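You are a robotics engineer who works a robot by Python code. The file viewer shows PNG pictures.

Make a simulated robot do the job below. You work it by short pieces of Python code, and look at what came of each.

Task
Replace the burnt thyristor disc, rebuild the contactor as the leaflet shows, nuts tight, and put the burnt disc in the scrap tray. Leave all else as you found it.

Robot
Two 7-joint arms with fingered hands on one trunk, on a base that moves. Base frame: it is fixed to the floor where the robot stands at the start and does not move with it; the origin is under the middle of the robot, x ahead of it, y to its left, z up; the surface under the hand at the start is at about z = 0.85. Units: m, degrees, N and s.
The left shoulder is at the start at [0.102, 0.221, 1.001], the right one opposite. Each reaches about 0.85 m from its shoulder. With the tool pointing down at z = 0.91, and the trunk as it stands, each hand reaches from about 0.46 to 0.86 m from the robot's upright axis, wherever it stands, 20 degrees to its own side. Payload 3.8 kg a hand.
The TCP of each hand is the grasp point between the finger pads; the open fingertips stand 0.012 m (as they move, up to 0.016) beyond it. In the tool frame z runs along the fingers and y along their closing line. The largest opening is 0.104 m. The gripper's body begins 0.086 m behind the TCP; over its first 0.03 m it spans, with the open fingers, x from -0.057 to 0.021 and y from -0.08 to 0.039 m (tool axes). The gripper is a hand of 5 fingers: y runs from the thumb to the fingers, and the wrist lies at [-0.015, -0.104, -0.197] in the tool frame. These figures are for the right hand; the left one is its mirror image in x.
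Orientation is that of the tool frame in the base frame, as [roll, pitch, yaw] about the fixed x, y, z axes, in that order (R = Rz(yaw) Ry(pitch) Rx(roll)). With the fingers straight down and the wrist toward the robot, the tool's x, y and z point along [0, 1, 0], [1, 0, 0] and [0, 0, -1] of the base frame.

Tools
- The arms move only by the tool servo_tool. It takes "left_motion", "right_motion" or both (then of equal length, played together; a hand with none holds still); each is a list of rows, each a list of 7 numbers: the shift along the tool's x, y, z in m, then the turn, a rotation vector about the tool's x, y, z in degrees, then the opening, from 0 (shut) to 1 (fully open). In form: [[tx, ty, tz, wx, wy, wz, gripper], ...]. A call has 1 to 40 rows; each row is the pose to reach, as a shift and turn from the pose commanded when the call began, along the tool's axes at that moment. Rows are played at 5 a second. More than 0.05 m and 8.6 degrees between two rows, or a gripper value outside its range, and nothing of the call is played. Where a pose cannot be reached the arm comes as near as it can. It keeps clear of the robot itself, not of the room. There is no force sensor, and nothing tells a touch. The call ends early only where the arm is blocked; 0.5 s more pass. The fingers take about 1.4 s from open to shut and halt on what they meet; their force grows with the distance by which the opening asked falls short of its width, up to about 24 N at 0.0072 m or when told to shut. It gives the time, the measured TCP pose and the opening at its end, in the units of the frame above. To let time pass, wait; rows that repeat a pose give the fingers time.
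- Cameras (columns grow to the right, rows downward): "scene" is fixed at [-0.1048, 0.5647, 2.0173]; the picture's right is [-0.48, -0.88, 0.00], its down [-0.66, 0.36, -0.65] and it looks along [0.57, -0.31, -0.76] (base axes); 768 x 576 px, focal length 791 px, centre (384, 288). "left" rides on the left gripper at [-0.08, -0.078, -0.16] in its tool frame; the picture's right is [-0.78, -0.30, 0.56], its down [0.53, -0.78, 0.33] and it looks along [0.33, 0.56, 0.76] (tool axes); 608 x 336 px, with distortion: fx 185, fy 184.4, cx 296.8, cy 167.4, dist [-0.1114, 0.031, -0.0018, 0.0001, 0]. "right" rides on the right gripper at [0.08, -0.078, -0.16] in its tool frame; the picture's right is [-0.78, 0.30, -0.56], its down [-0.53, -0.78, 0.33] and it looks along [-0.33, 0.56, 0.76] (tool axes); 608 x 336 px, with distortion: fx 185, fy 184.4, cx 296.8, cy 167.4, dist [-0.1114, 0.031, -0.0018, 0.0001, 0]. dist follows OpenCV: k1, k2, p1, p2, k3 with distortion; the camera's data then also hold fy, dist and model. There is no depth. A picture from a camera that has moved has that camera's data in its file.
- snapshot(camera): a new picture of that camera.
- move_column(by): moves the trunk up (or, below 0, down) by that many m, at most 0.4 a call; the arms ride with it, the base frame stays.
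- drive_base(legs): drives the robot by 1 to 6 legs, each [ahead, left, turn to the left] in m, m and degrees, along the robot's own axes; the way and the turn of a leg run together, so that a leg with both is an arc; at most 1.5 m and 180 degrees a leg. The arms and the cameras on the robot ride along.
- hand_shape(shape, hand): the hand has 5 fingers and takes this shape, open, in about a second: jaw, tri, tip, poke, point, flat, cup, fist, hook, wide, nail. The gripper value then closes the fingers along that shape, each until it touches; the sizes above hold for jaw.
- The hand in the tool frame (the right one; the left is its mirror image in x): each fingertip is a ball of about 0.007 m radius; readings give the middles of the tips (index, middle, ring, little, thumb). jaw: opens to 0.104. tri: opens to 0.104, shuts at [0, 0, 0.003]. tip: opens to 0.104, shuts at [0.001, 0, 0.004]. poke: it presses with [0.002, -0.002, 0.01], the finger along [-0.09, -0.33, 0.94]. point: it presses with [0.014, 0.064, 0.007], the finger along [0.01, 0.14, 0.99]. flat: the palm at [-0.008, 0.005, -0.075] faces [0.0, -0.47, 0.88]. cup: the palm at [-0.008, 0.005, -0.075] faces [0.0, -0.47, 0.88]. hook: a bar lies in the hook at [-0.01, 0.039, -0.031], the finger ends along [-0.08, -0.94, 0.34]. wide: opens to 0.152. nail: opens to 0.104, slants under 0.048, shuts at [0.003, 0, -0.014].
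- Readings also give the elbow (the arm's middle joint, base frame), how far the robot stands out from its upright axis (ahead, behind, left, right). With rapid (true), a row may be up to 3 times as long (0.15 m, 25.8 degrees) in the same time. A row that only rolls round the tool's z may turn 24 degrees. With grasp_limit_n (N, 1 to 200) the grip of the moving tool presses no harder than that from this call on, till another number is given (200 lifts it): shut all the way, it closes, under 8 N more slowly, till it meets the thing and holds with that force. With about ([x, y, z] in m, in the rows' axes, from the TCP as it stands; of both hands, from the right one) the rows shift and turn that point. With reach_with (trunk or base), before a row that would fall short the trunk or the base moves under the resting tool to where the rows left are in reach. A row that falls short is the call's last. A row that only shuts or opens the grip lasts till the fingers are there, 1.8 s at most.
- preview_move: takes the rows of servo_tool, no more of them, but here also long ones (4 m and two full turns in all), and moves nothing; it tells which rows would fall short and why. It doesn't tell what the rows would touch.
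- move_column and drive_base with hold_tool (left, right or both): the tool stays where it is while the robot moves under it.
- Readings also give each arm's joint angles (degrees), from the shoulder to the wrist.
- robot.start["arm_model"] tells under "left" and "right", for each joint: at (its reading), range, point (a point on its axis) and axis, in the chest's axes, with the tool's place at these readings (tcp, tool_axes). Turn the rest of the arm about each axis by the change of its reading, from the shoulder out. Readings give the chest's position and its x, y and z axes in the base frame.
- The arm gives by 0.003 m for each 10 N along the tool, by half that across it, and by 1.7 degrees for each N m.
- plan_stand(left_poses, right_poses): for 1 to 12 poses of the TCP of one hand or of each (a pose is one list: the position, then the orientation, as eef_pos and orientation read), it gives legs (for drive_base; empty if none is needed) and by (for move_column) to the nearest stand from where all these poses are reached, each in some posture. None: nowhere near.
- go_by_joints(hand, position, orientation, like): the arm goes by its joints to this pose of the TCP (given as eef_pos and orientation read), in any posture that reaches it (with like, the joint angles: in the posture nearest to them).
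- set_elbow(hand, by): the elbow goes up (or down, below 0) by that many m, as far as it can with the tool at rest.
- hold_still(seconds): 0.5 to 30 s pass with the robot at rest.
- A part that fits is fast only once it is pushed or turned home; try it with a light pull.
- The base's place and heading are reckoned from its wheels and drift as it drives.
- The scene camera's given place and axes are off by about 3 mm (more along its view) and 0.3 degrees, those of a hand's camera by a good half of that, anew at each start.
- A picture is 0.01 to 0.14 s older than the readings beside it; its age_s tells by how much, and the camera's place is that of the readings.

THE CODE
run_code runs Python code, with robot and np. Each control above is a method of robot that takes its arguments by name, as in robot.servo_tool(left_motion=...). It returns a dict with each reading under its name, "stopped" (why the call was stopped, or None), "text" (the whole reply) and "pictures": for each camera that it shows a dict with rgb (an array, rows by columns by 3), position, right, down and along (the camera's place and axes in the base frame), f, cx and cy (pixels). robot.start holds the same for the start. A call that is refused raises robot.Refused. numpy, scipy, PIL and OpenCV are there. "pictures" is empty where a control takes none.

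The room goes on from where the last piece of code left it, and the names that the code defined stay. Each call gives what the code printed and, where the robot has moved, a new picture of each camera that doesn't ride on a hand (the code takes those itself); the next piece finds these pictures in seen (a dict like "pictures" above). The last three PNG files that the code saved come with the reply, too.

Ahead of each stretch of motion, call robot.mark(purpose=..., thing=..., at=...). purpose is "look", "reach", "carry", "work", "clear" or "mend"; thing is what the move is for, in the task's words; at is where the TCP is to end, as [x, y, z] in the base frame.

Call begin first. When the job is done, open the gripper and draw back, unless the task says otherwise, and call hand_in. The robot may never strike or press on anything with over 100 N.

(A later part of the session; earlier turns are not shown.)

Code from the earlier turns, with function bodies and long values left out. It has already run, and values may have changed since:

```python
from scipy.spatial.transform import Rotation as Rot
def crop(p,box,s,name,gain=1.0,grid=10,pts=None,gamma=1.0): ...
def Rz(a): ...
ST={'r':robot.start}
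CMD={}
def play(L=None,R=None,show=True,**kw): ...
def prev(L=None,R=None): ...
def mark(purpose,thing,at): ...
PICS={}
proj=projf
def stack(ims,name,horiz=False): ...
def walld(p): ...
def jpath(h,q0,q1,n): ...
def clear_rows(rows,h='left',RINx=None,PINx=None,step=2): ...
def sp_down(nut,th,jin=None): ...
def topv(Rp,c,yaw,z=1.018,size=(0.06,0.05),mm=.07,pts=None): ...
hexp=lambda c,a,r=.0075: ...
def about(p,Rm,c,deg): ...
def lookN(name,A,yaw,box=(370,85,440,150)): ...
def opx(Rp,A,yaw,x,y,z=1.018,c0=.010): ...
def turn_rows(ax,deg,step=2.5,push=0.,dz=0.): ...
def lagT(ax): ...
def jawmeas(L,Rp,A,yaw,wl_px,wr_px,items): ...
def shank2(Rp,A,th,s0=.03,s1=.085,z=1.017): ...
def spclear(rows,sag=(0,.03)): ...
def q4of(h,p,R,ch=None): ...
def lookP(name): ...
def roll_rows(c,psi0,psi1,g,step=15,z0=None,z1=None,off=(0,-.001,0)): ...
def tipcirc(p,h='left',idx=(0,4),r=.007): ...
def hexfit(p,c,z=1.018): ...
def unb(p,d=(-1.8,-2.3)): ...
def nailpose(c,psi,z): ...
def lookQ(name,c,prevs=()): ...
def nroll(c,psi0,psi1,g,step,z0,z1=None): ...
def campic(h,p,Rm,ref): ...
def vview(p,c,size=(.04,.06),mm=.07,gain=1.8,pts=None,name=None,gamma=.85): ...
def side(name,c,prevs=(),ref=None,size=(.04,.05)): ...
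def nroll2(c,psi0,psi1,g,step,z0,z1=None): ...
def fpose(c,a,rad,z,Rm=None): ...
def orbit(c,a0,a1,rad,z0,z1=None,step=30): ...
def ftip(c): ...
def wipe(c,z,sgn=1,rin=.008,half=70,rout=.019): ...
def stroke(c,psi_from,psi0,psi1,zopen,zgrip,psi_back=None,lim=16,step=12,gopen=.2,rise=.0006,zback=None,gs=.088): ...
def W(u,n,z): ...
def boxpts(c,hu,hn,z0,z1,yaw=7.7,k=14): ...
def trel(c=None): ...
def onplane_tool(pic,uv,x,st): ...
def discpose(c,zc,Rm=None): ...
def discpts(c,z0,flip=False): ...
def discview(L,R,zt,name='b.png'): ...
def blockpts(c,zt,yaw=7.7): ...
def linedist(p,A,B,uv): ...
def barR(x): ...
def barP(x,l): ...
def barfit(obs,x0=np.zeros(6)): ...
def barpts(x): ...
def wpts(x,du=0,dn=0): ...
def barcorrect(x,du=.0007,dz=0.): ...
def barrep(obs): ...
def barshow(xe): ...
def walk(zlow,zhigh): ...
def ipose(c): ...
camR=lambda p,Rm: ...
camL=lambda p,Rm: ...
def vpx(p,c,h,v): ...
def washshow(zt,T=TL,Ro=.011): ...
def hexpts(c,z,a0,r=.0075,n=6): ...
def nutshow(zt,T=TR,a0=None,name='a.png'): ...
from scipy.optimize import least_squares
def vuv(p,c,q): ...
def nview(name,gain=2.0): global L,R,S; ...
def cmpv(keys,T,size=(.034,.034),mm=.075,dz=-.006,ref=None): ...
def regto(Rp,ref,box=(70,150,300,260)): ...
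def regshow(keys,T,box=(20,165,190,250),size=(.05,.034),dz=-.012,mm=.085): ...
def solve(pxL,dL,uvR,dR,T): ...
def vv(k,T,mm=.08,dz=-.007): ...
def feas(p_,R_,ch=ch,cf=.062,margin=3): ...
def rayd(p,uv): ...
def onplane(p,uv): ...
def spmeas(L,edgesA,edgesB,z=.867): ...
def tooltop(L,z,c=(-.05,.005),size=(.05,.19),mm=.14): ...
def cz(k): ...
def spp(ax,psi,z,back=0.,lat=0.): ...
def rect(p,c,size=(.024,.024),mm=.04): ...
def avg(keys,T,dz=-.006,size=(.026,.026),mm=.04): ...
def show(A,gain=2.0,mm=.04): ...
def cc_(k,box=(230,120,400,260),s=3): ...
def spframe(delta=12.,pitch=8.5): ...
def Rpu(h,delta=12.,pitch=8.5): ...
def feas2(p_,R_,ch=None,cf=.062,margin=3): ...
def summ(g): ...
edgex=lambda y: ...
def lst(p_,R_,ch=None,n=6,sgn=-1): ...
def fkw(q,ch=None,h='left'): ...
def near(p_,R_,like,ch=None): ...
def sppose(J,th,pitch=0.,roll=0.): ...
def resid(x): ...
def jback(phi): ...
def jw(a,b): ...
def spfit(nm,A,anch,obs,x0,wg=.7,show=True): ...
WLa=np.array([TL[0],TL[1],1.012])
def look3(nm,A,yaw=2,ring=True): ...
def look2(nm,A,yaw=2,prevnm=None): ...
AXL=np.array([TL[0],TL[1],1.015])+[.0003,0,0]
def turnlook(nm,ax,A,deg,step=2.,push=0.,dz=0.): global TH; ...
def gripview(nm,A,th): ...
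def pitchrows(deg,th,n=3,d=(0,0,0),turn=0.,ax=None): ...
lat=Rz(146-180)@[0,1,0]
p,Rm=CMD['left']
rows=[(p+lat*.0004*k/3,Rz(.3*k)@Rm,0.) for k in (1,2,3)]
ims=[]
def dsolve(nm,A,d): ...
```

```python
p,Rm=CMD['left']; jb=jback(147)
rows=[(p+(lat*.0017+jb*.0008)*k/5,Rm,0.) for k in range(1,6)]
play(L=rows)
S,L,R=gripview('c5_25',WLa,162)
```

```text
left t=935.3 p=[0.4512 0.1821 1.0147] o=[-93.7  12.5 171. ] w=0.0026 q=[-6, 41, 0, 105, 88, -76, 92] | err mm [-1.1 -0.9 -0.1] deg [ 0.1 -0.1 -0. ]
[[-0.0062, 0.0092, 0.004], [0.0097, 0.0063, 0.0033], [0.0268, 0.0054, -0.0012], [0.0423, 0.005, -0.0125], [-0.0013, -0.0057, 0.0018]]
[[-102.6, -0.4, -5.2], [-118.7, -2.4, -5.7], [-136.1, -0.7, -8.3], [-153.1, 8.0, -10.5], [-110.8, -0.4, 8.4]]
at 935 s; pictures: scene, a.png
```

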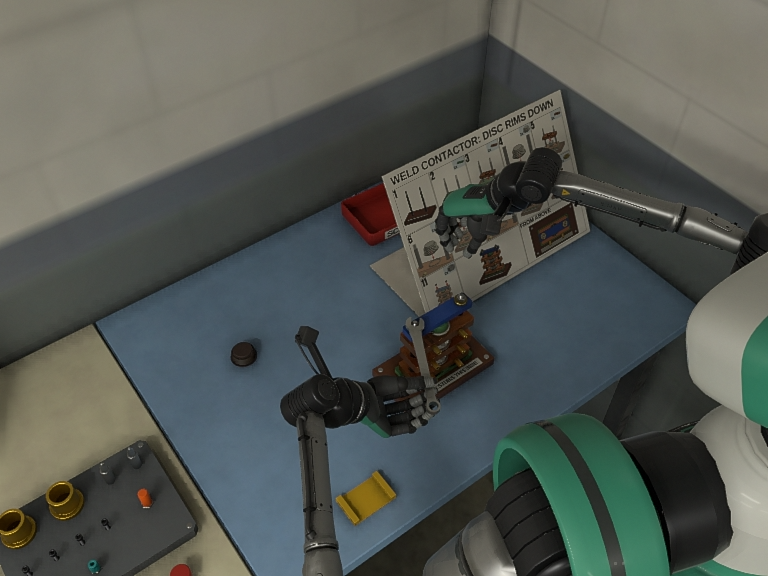

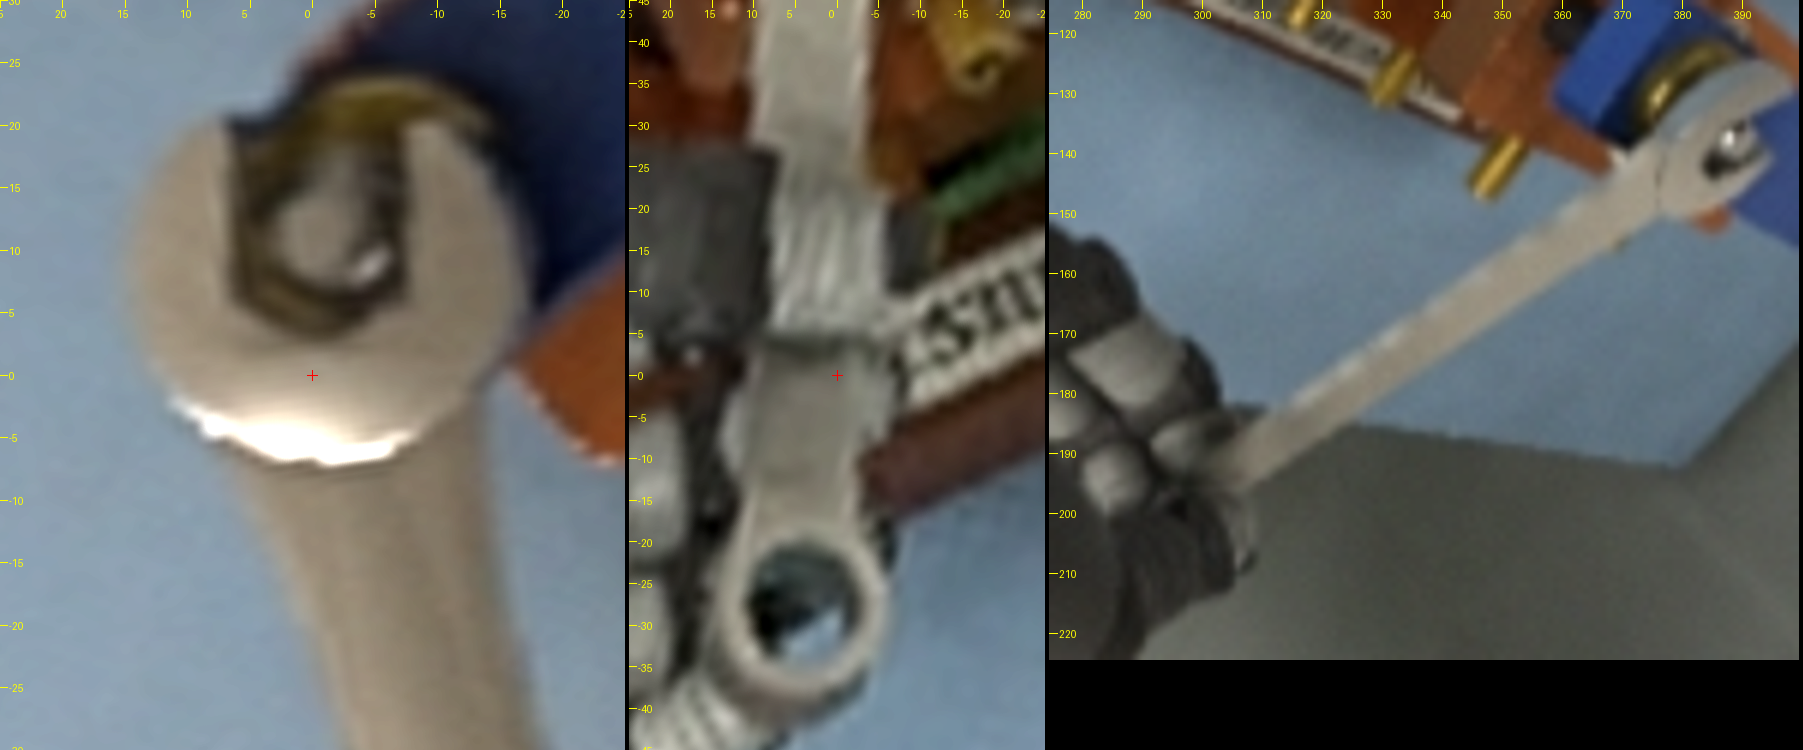

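```python
rows=pitchrows(3.0,162,4,(0,0,-.0008))
play(L=rows)
S,L,R=gripview('c5_26',WLa,162)
```

```text
left t=936.4 p=[0.4517 0.1823 1.0143] o=[-94.1   9.8 170.8] w=0.0026 q=[-4, 42, -1, 104, 88, -78, 95] | err mm [-0.6 -0.7  0.3] deg [-0.  -0.4 -0.1]
[[-0.0056, 0.0093, 0.0028], [0.0097, 0.0063, 0.0033], [0.0268, 0.0059, -0.0012], [0.0427, 0.0073, -0.0121], [-0.0013, -0.0057, 0.0018]]
[[-103.4, 1.1, -6.1], [-118.7, -2.0, -5.8], [-136.1, -0.2, -8.0], [-153.2, 8.2, -11.3], [-110.1, -0.1, 8.0]]
at 936 s; pictures: scene, a.png
```

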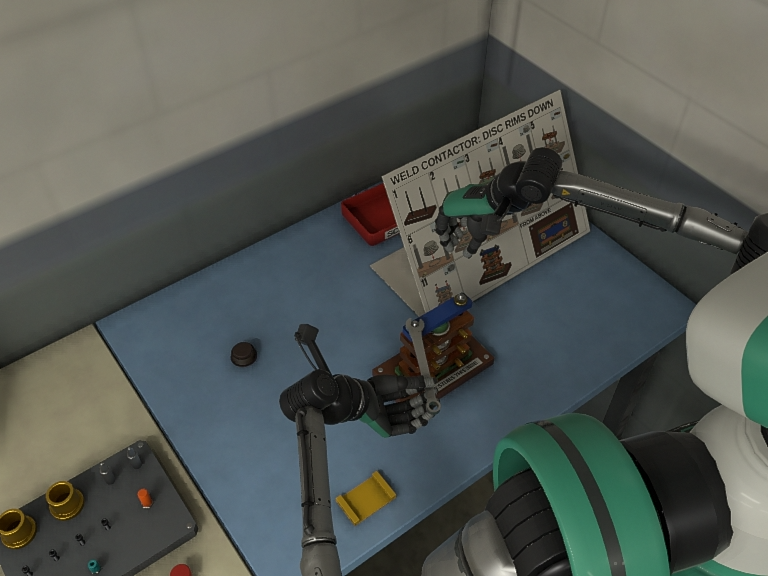

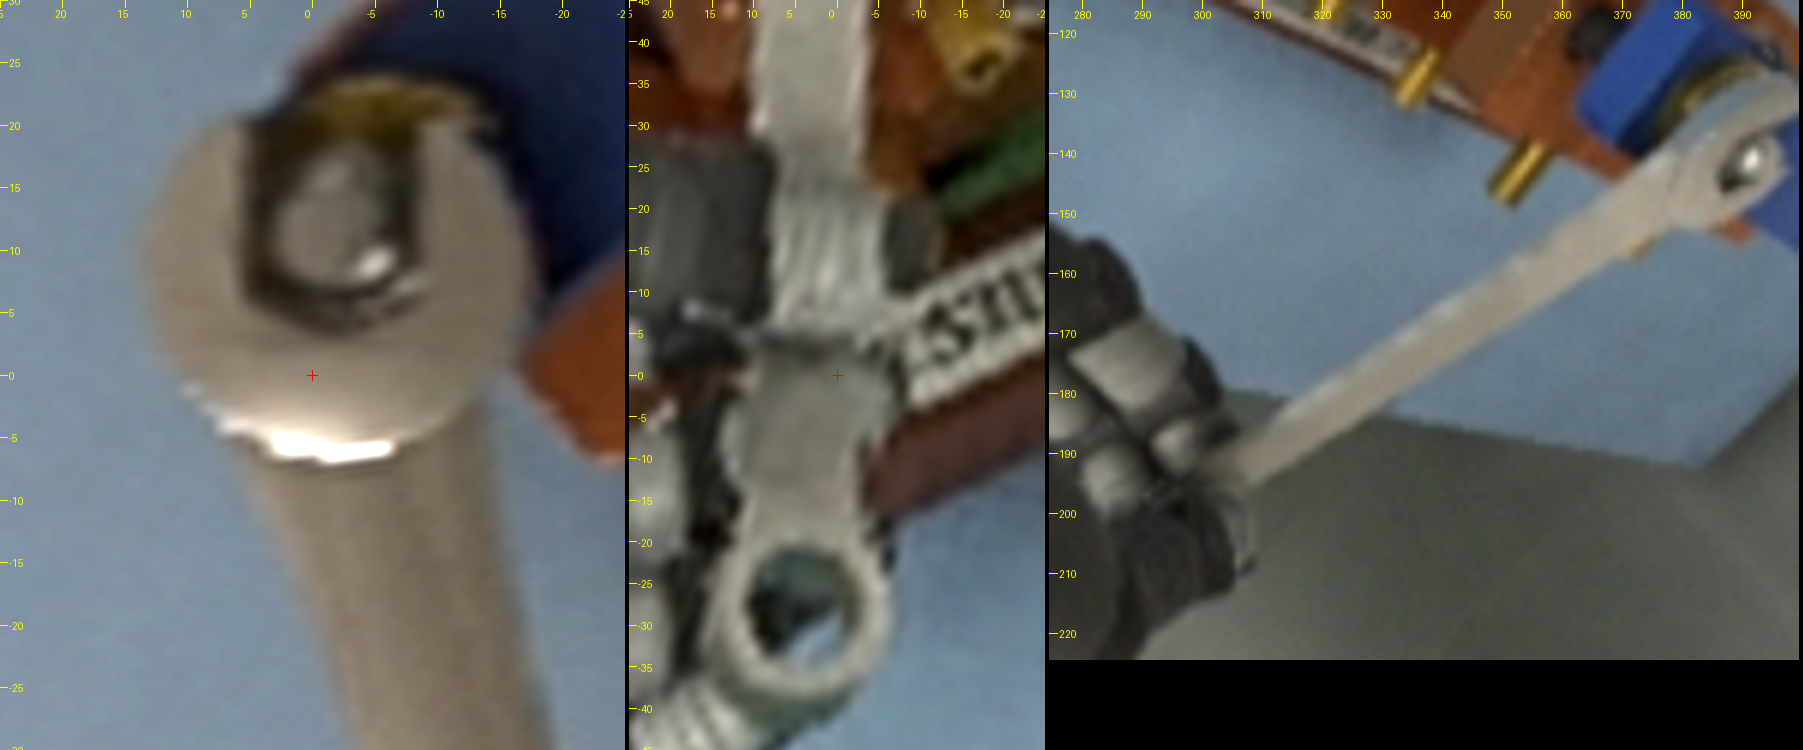

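```python
rows=pitchrows(1.0,162,3,-lat*.001+[0,0,-.002])
play(L=rows)
S,L,R=gripview('c5_27',WLa,162)
```

```text
left t=937.3 p=[0.4507 0.1825 1.0136] o=[-94.4   9.1 170.6] w=0.0021 q=[-4, 42, -1, 104, 88, -78, 96] | err mm [-1.   0.3  1.6] deg [ 0.1 -0.7 -0.3]
[[-0.0078, 0.0081, 0.0026], [0.0097, 0.0063, 0.0033], [0.027, 0.0061, 0.0006], [0.0427, 0.0073, -0.0121], [-0.0006, -0.0063, 0.0013]]
[[-102.6, 1.4, -5.3], [-119.8, -2.1, -6.4], [-137.2, -2.0, -8.7], [-154.4, 8.3, -11.4], [-111.9, 0.1, 7.8]]
at 937 s; pictures: scene, a.png
```

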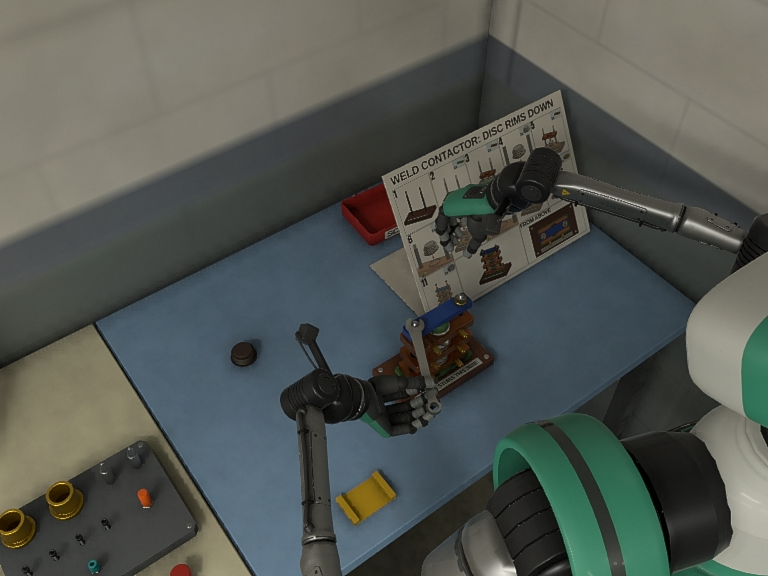

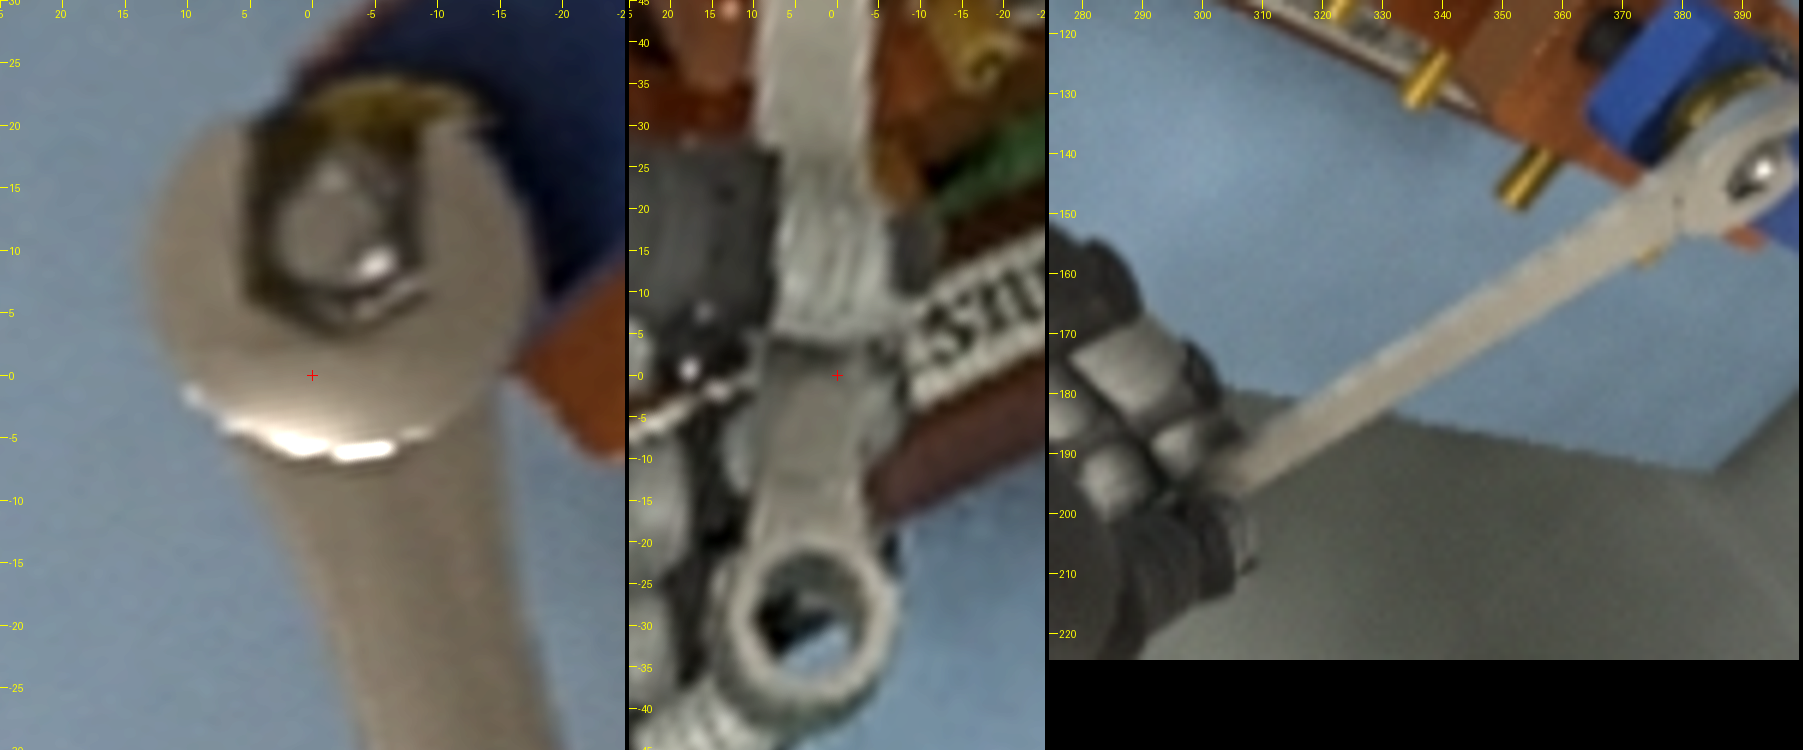

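```python
ims=[]
for nm,o in (('c5_18',(0,8)),('c5_27',(8,10))):
    a=crop(PICS[nm,'r'],(132,132,180,172),14,None,gain=1.8,grid=5)
    b=crop(PICS[nm,'l'],(355+o[0],112+o[1],403+o[0],152+o[1]),14,None,gain=1.6,grid=5)
    c=crop(PICS[nm,'s'],(398,312,430,340),20,None,gain=1.6,grid=5)
    ims.append(stack([a,b,c],None,True))
stack(ims,'a.png')
```

```text
at 937 s; pictures: a.png
```

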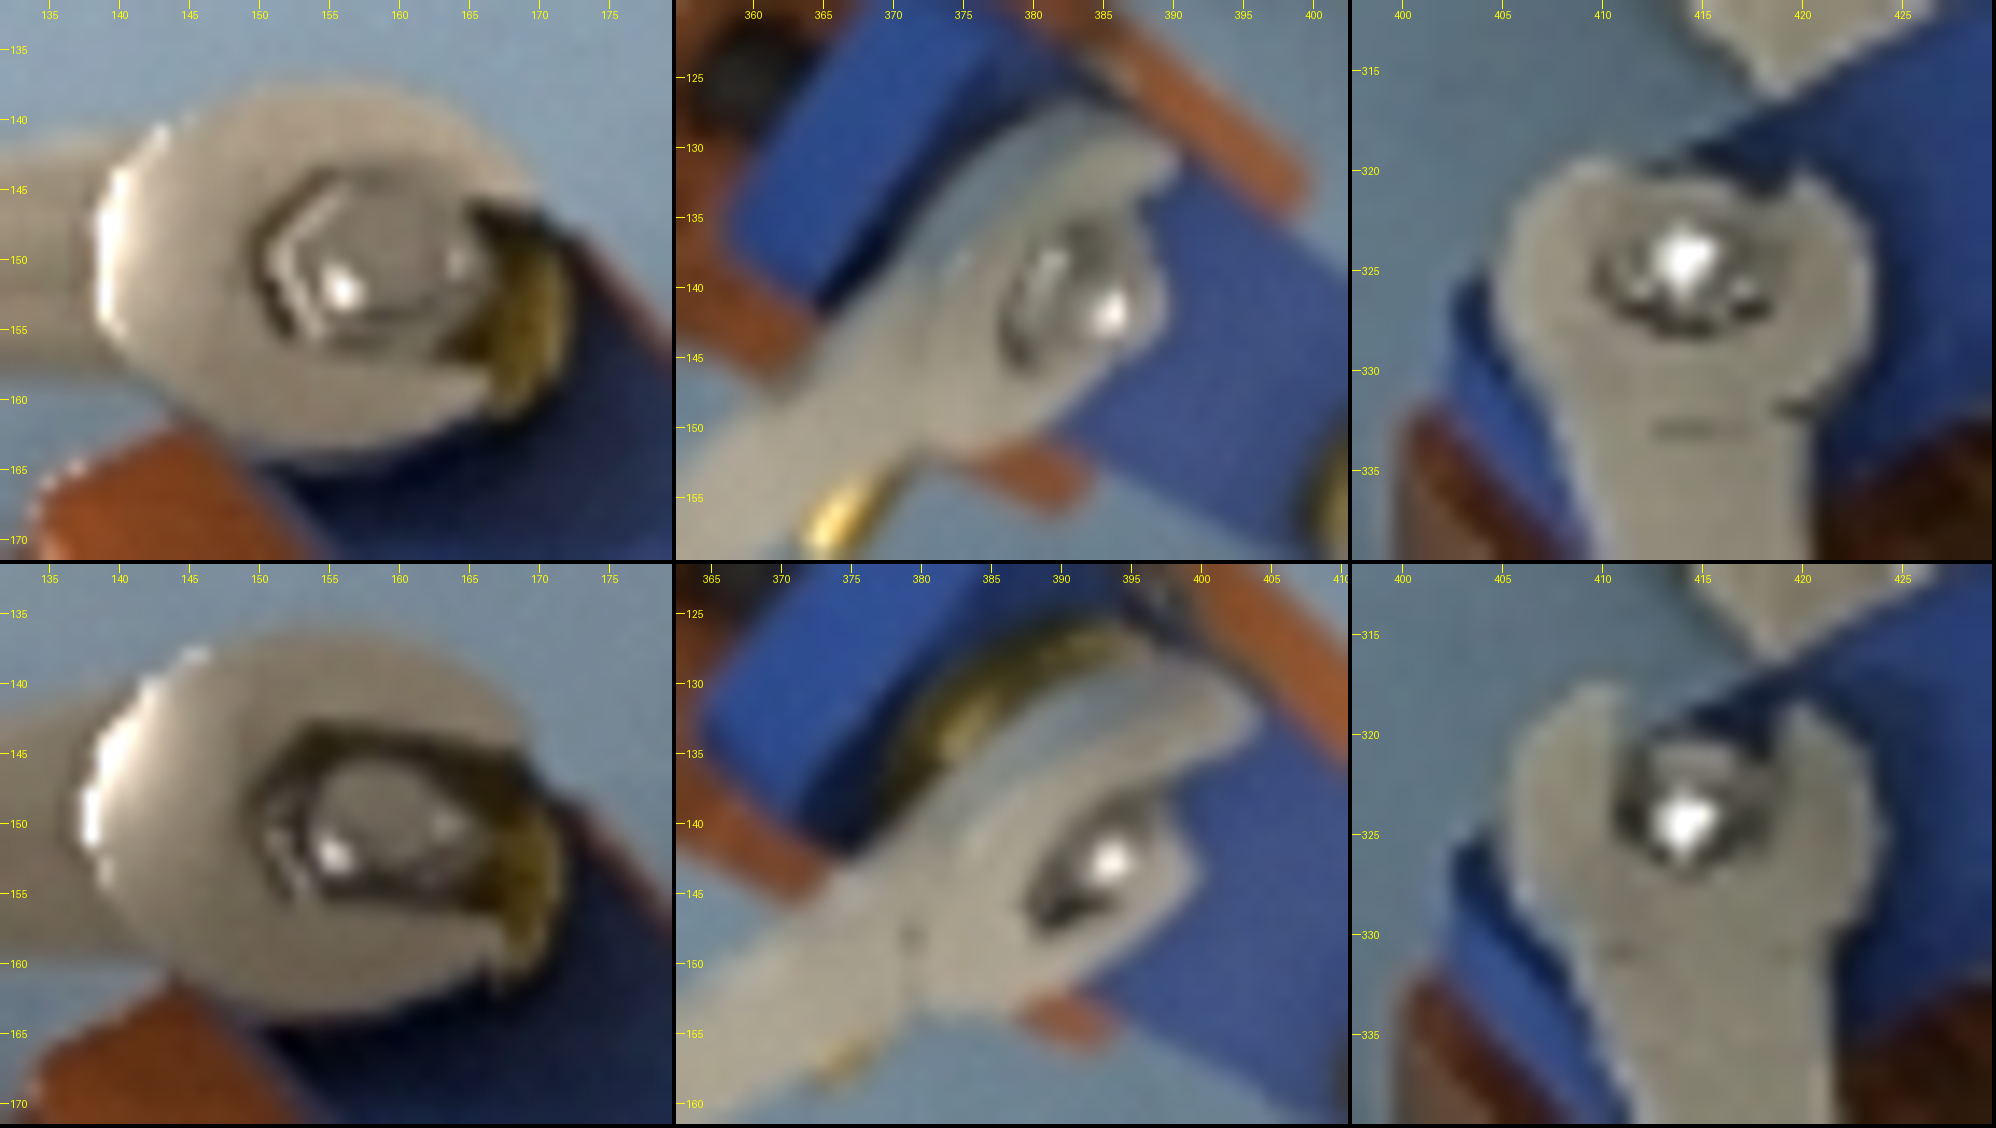

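```python
p,Rm=CMD['left']; hx=-jback(160.6); c_=AXL-hx*.11+[0,0,-.001]; jb=jback(145.6)
rows=[]
for k in range(1,5):
    Q=Rot.from_rotvec(hx*np.radians(-7*k/4)).as_matrix(); rows.append((c_+Q@(p-c_)+jb*.001*k,Q@Rm,0.))
t=prev(L=rows); assert t.startswith('every'),t
play(L=rows)
def headview(nm,A,th):
    S,L,R=gripview(nm,A,th)
    u=proj(R,A)[0].round().astype(int); a=crop(R,(u[0]-27,u[1]-18,u[0]+21,u[1]+22),14,None,gain=1.8,grid=5)
    u=proj(unb(L),A)[0].round().astype(int); b=crop(L,(u[0]-26,u[1]-18,u[0]+22,u[1]+22),14,None,gain=1.6,grid=5)
    u=proj(unb(S,(-.5,-.9)),A)[0].round().astype(int); c=crop(S,(u[0]-16,u[1]-14,u[0]+16,u[1]+14),20,None,gain=1.6,grid=5)
    stack([a,b,c],'b.png',True); return S,L,R
S,L,R=headview('c5_28',WLa,162)
```

```text
left t=938.4 p=[0.4485 0.1859 1.0139] o=[-87.5   7.5 171.8] w=0.0032 q=[-5, 39, 0, 100, 94, -80, 91] | err mm [0.1 1.7 1.8] deg [ 0.2 -0.4 -0. ]
[[-0.0044, 0.0082, 0.0031], [0.012, 0.007, 0.002], [0.0271, 0.005, -0.0007], [0.0431, 0.006, -0.0128], [-0.001, -0.0047, 0.0014]]
[[-109.0, 2.0, -5.5], [-125.4, 0.4, -6.5], [-140.8, 0.5, -6.6], [-158.3, 9.7, -10.2], [-114.3, 3.4, 6.7]]
at 938 s; pictures: scene, a.png, b.png
```

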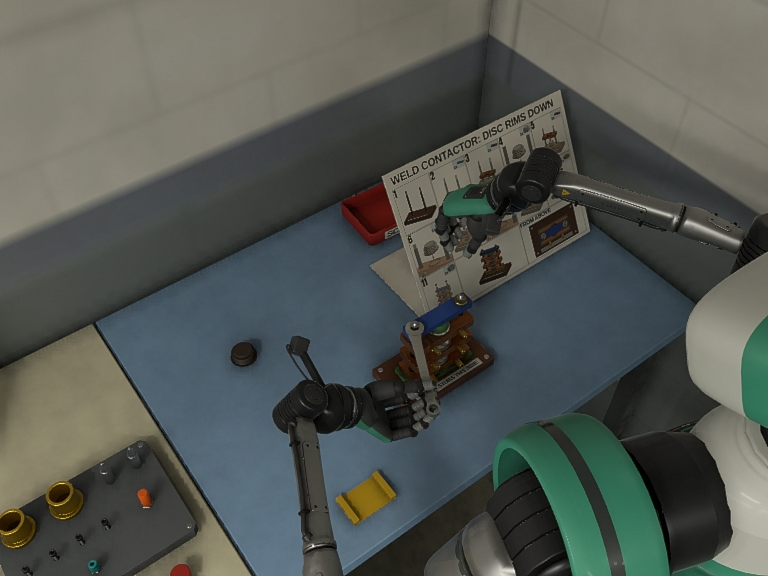

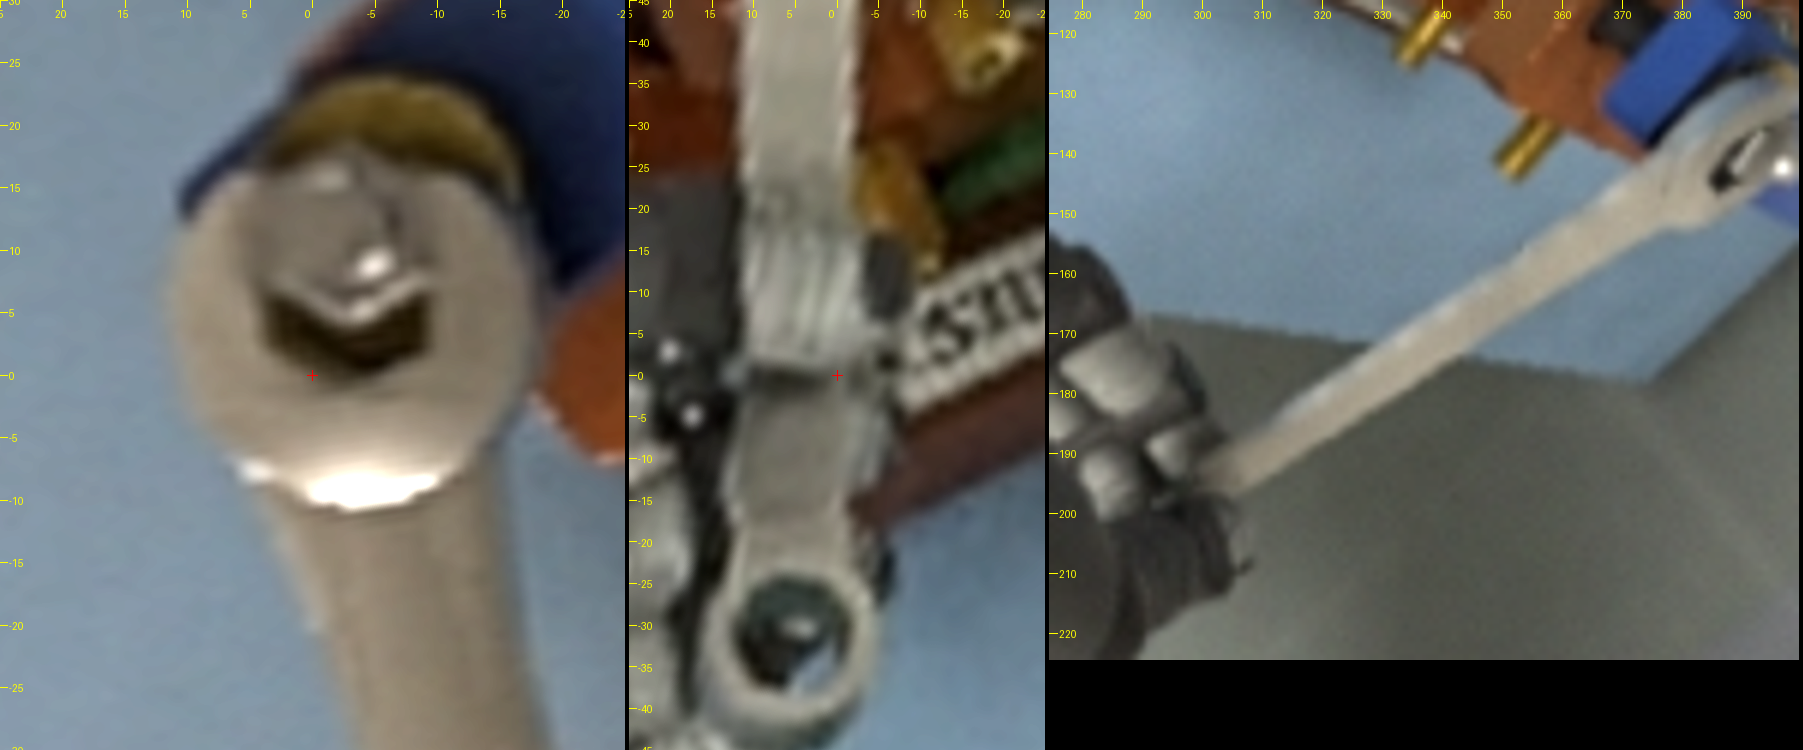

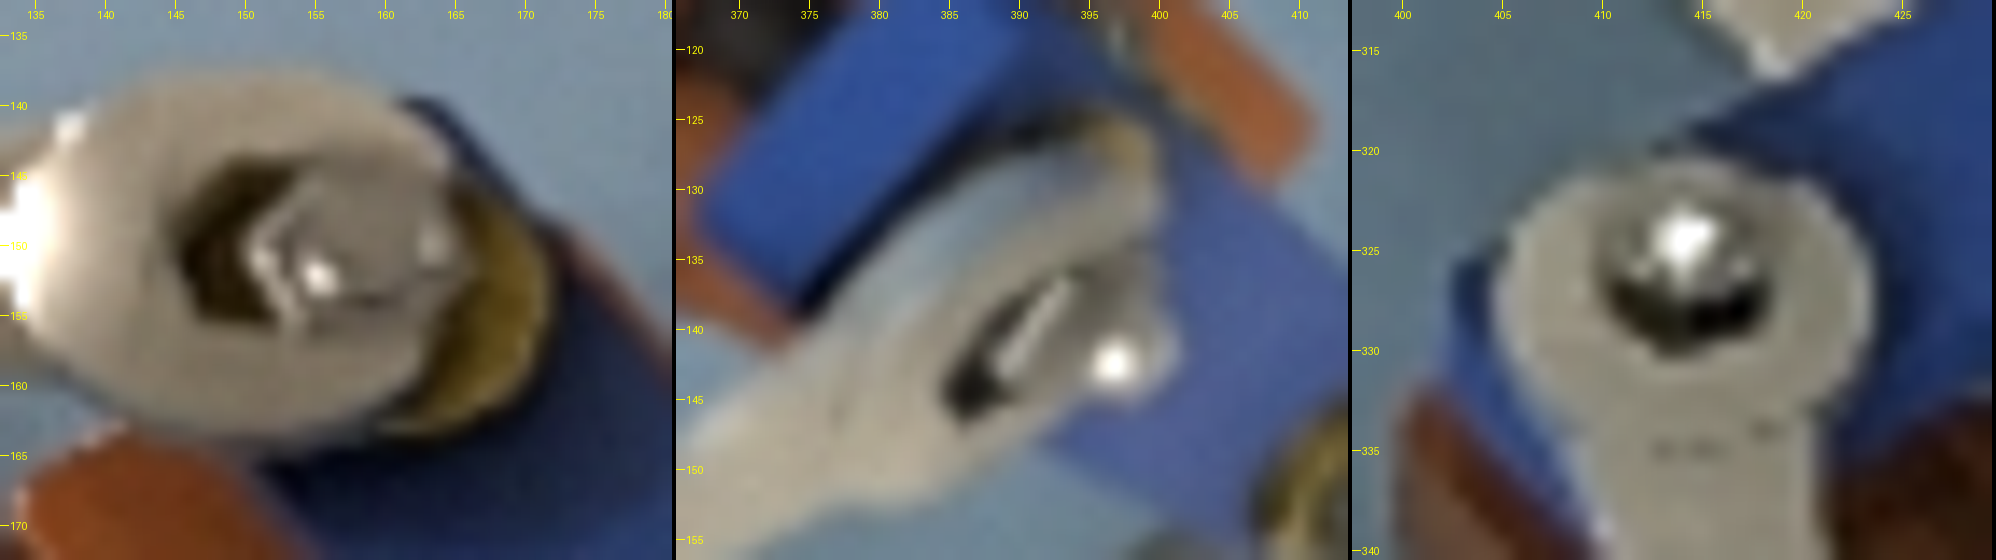

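```python
p,Rm=CMD['left']; jb=jback(145)
rows=[(p+(-jb*.0038+[0,0,.0008])*k/2,Rm,0.) for k in (1,2)]
mark('work','left nut',rows[-1][0])
play(L=rows,show=False); TH=160.
def turnlook(nm,ax,A,deg,step=2.,push=0.,dz=0.):
    global TH
    rows=turn_rows(ax,deg,step,push,dz); t=prev(L=rows); assert t.startswith('every'),t
    mark('work','left nut' if A[1]>.1 else 'right nut',rows[-1][0])
    play(L=rows); TH+=deg; print('TH',TH,lagT(ax))
    return gripview(nm,A,TH)
S,L,R=turnlook('c5_29',AXL,WLa,-9,step=2.25)
```

```text
left t=940.6 p=[0.4578 0.1979 1.0138] o=[-87.2   7.2 162.8] w=0.0034 q=[5, 40, -4, 89, 96, -89, 84] | err mm [-0.6 -0.1  0.9] deg [-0.1 -0.  -0.1]
TH 151.0 lag tang 0.4 rad 0.5 z 0.9
[[-0.0044, 0.0082, 0.0031], [0.012, 0.007, 0.002], [0.0271, 0.005, -0.0007], [0.0443, 0.0056, -0.0126], [-0.001, -0.0047, 0.0014]]
[[-105.4, -4.8, -5.6], [-121.7, -7.0, -6.5], [-137.1, -7.4, -6.6], [-156.1, 0.7, -9.9], [-110.7, -3.6, 6.7]]
at 941 s; pictures: scene, a.png
```

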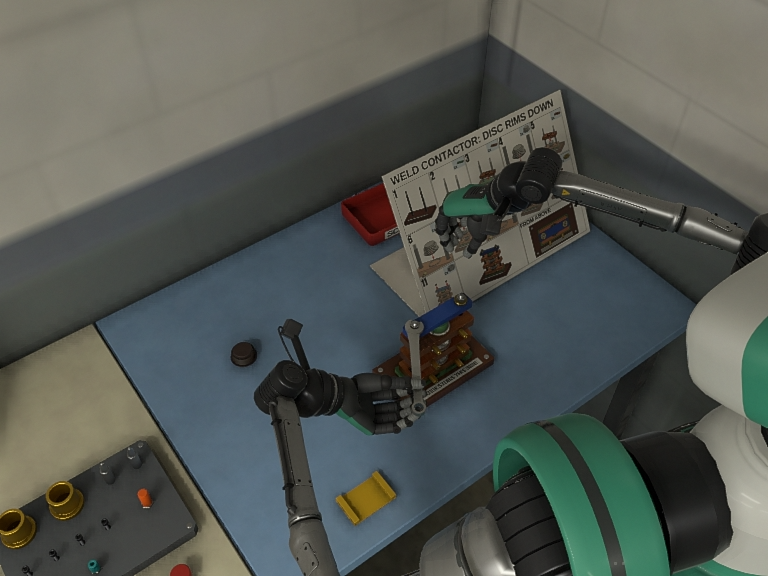

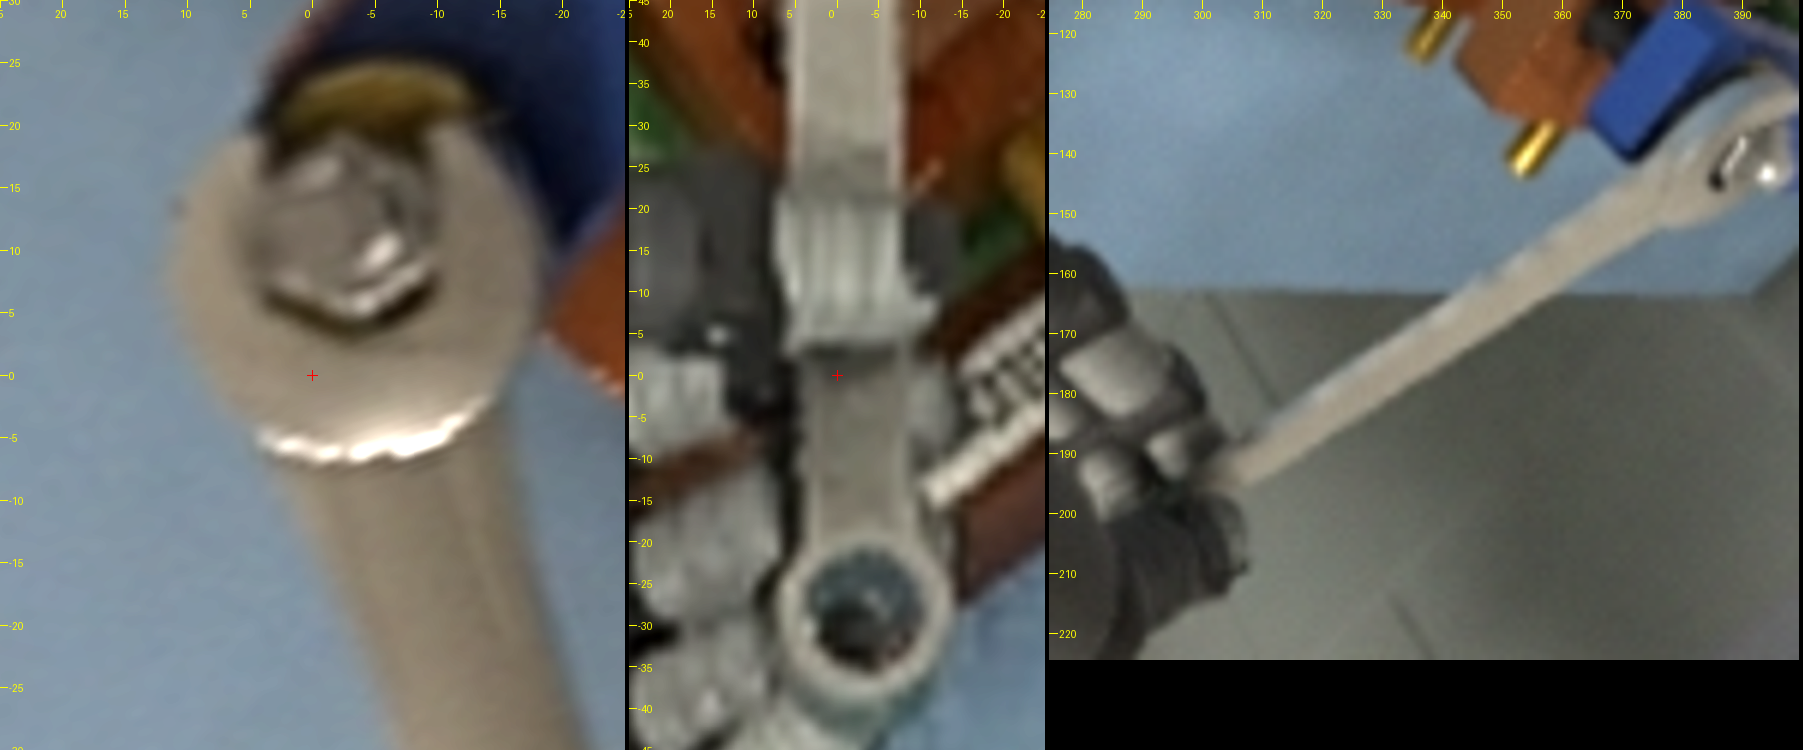

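```python
S,L,R=turnlook('c5_30',AXL,WLa,-10,step=2.5)
print(prev(L=turn_rows(AXL,-45,3))[:400])
```

```text
left t=941.9 p=[0.4668 0.2122 1.0135] o=[-87.2   7.3 153. ] w=0.0029 q=[16, 40, -10, 77, 97, -99, 75] | err mm [-2.1 -2.1  0.6] deg [-0.1 -0.1  0.1]
TH 141.0 lag tang 3.0 rad 0.4 z 0.6
[[-0.0044, 0.0078, 0.0034], [0.012, 0.007, 0.002], [0.0271, 0.005, -0.0007], [0.0434, 0.0057, -0.0121], [-0.001, -0.0047, 0.0014]]
[[-105.2, -7.6, -5.5], [-121.5, -9.6, -6.9], [-137.0, -10.0, -6.9], [-155.0, -2.3, -10.2], [-110.6, -6.1, 6.4]]
left hand would fall short: row 10, 11, 12, 13, 14, 15 (row 10: joint 6 at its end (1 is at the shoulder); short by 0.008 m and 4.0 degrees; no clear posture reaches the last pose from here; it does with the base 0.1 m ahead and 0.0 to the left and the trunk moved by -0.15; with reach_with the robot looks for a place from which the rows are in reach)
left fingertips at the last pose, as now bent (
at 942 s; pictures: scene, a.png
```

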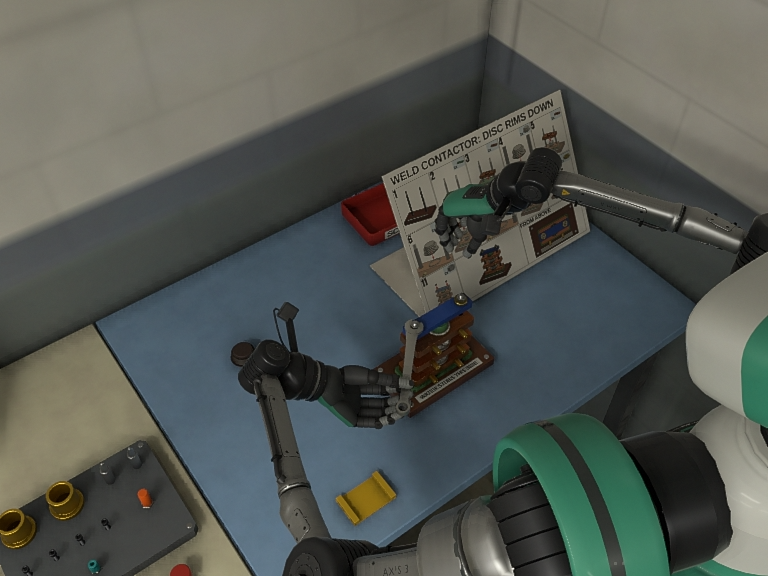

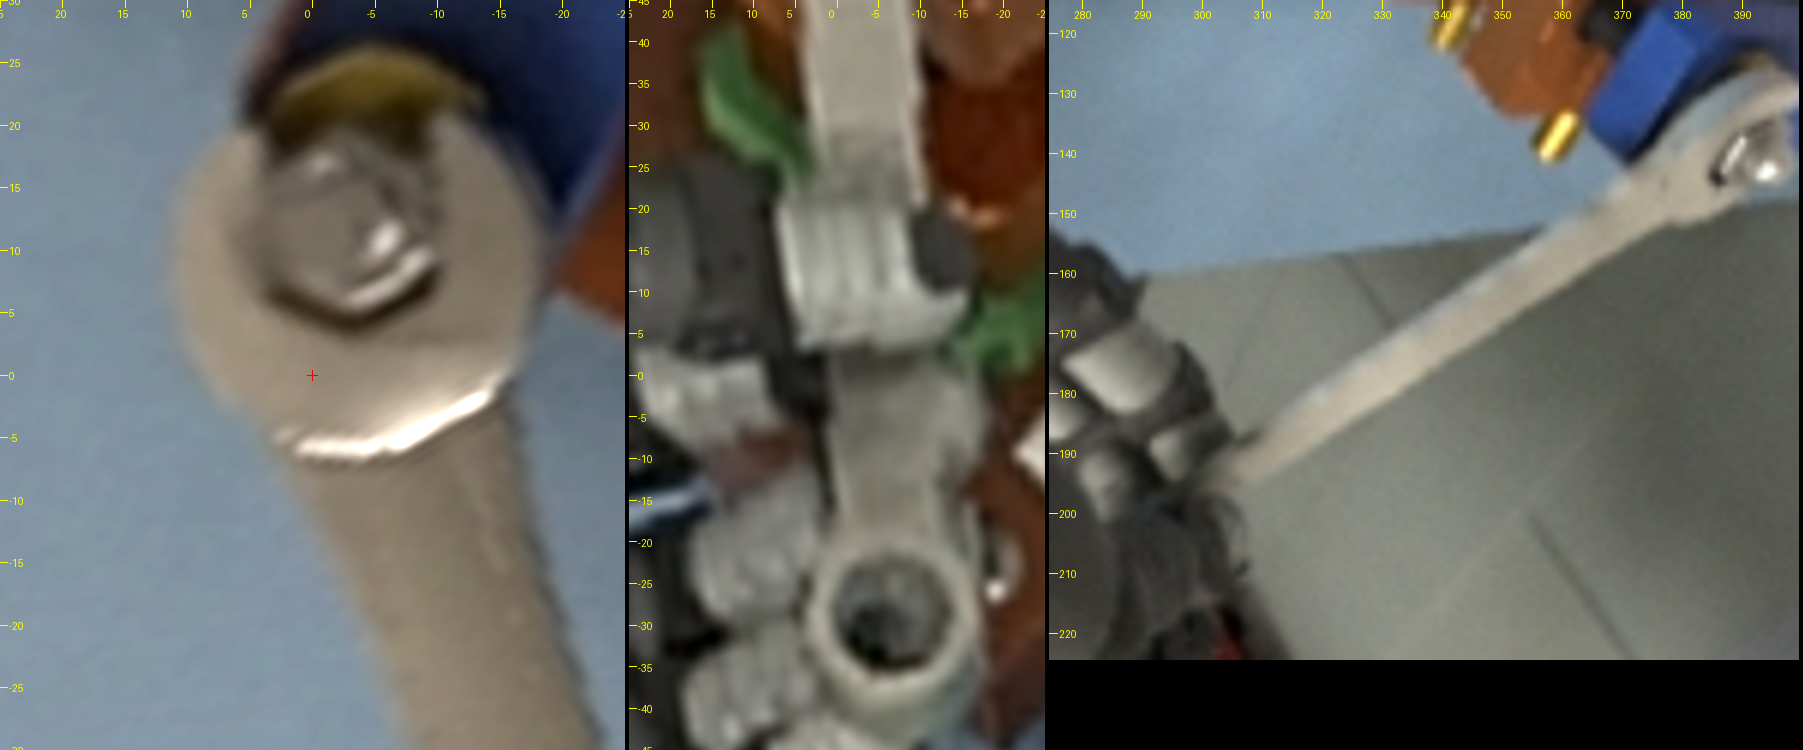

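```python
S,L,R=turnlook('c5_31',AXL,WLa,-6,step=2.)
```

```text
left t=942.7 p=[0.4737 0.2216 1.0148] o=[-87.    7.2 147. ] w=0.0027 q=[24, 39, -14, 69, 95, -105, 69] | err mm [-2.8 -1.5  1.9] deg [-0.2  0.1  0.1]
TH 135.0 lag tang 3.0 rad 1.0 z 1.9
[[-0.0057, 0.009, 0.0044], [0.0112, 0.0069, 0.0032], [0.0271, 0.005, -0.0007], [0.0434, 0.0057, -0.0121], [-0.001, -0.0047, 0.0014]]
[[-104.2, -8.4, -5.2], [-121.2, -10.7, -5.3], [-137.6, -10.1, -5.6], [-155.7, -2.4, -8.9], [-111.2, -6.1, 7.7]]
at 943 s; pictures: scene, a.png
```

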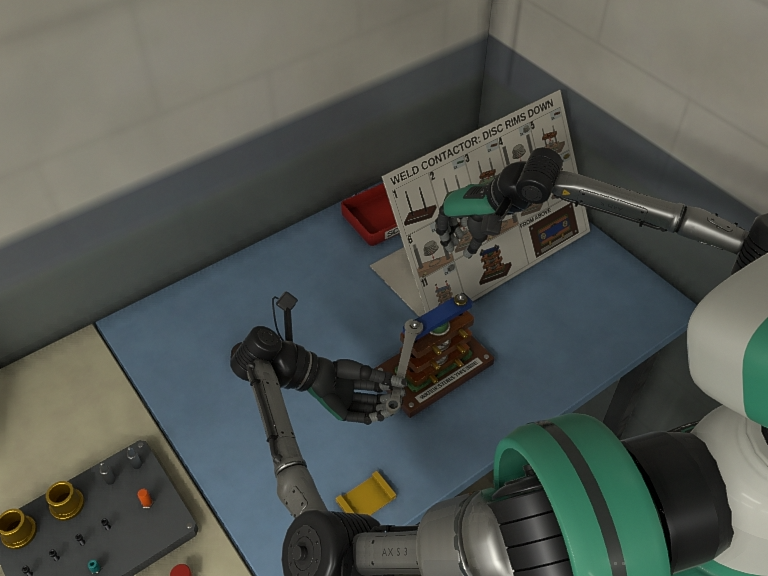

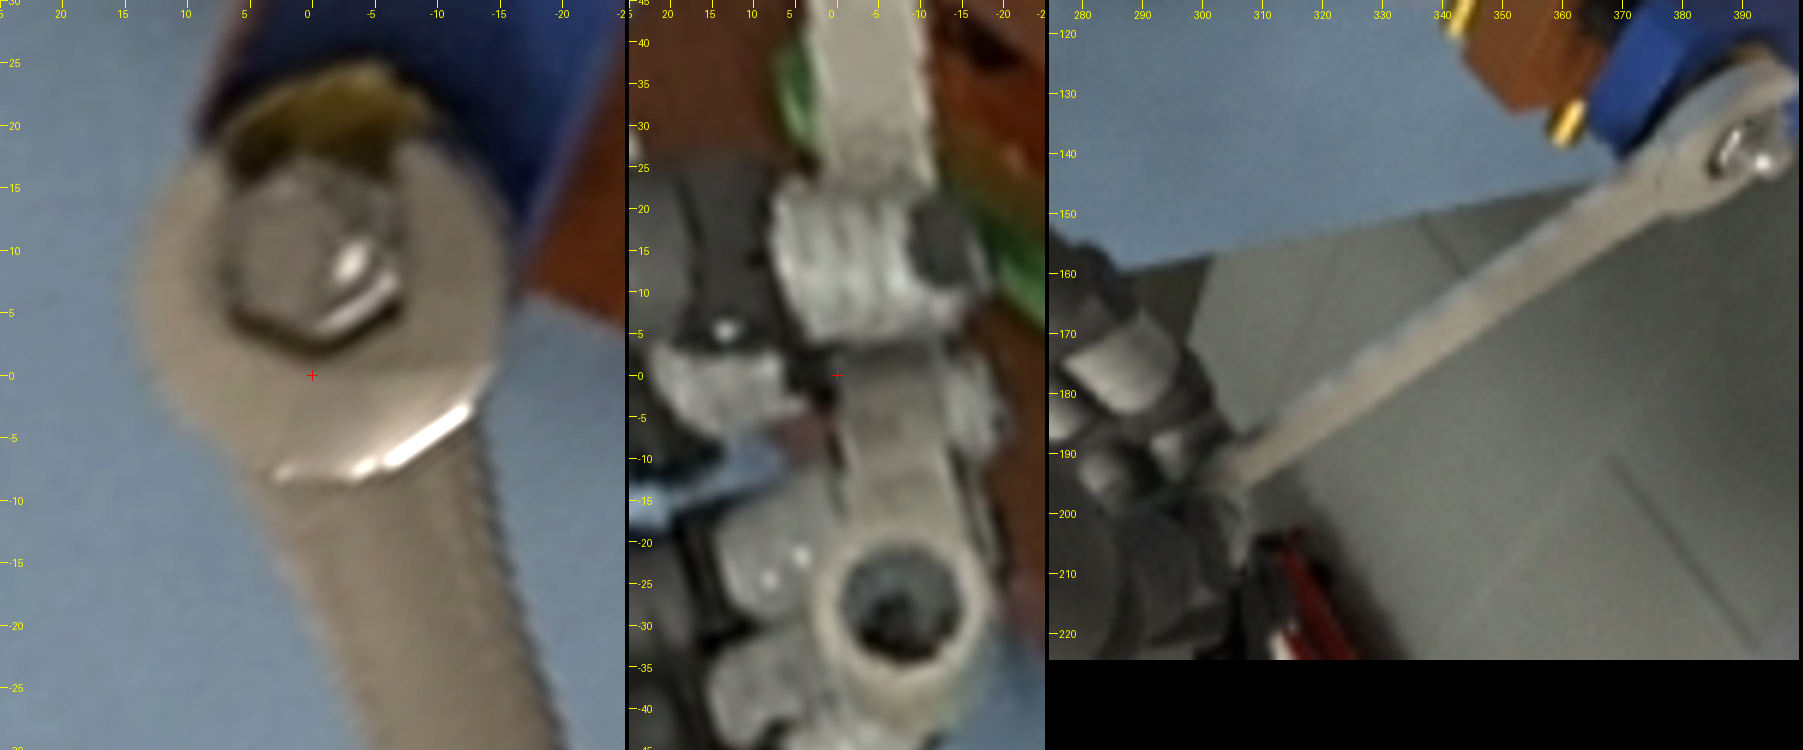

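```python
S,L,R=turnlook('c5_32',AXL,WLa,-8,step=2.)
print(prev(L=turn_rows(AXL,-20,2))[:300]); print(ST['r']['chest position'],ST['r']['right_eef_pos'],ST['r']['left_elbow'])
```

```text
left t=944.0 p=[0.4855 0.2336 1.0146] o=[-87.2   7.1 138.8] w=0.0027 q=[36, 38, -26, 55, 96, -110, 59] | err mm [-2.5  0.1  1.7] deg [-0.   0.1 -0.1]
TH 127.0 lag tang 1.9 rad 1.6 z 1.7
[[-0.0055, 0.0079, 0.0047], [0.0116, 0.0068, 0.0019], [0.0271, 0.005, -0.0007], [0.0425, 0.0056, -0.0126], [-0.001, -0.0047, 0.0014]]
[[-105.2, -7.6, -4.3], [-122.6, -8.3, -5.5], [-138.4, -8.9, -5.7], [-155.6, -0.4, -8.8], [-111.9, -5.0, 7.4]]
left hand would fall short: row 7, 8, 9, 10 (row 7: joint 6 at its end (1 is at the shoulder); short by 0.004 m and 2.0 degrees; the last pose is in reach with the trunk moved by -0.2 m; with reach_with the robot looks for a place from which the rows are in reach)
left fingertips at the last pose, a
[-0.0005, 0.083, 1.3418] [0.6265, 0.0242, 1.0702] [0.2772, 0.4218, 1.1657]
at 944 s; pictures: scene, a.png
```

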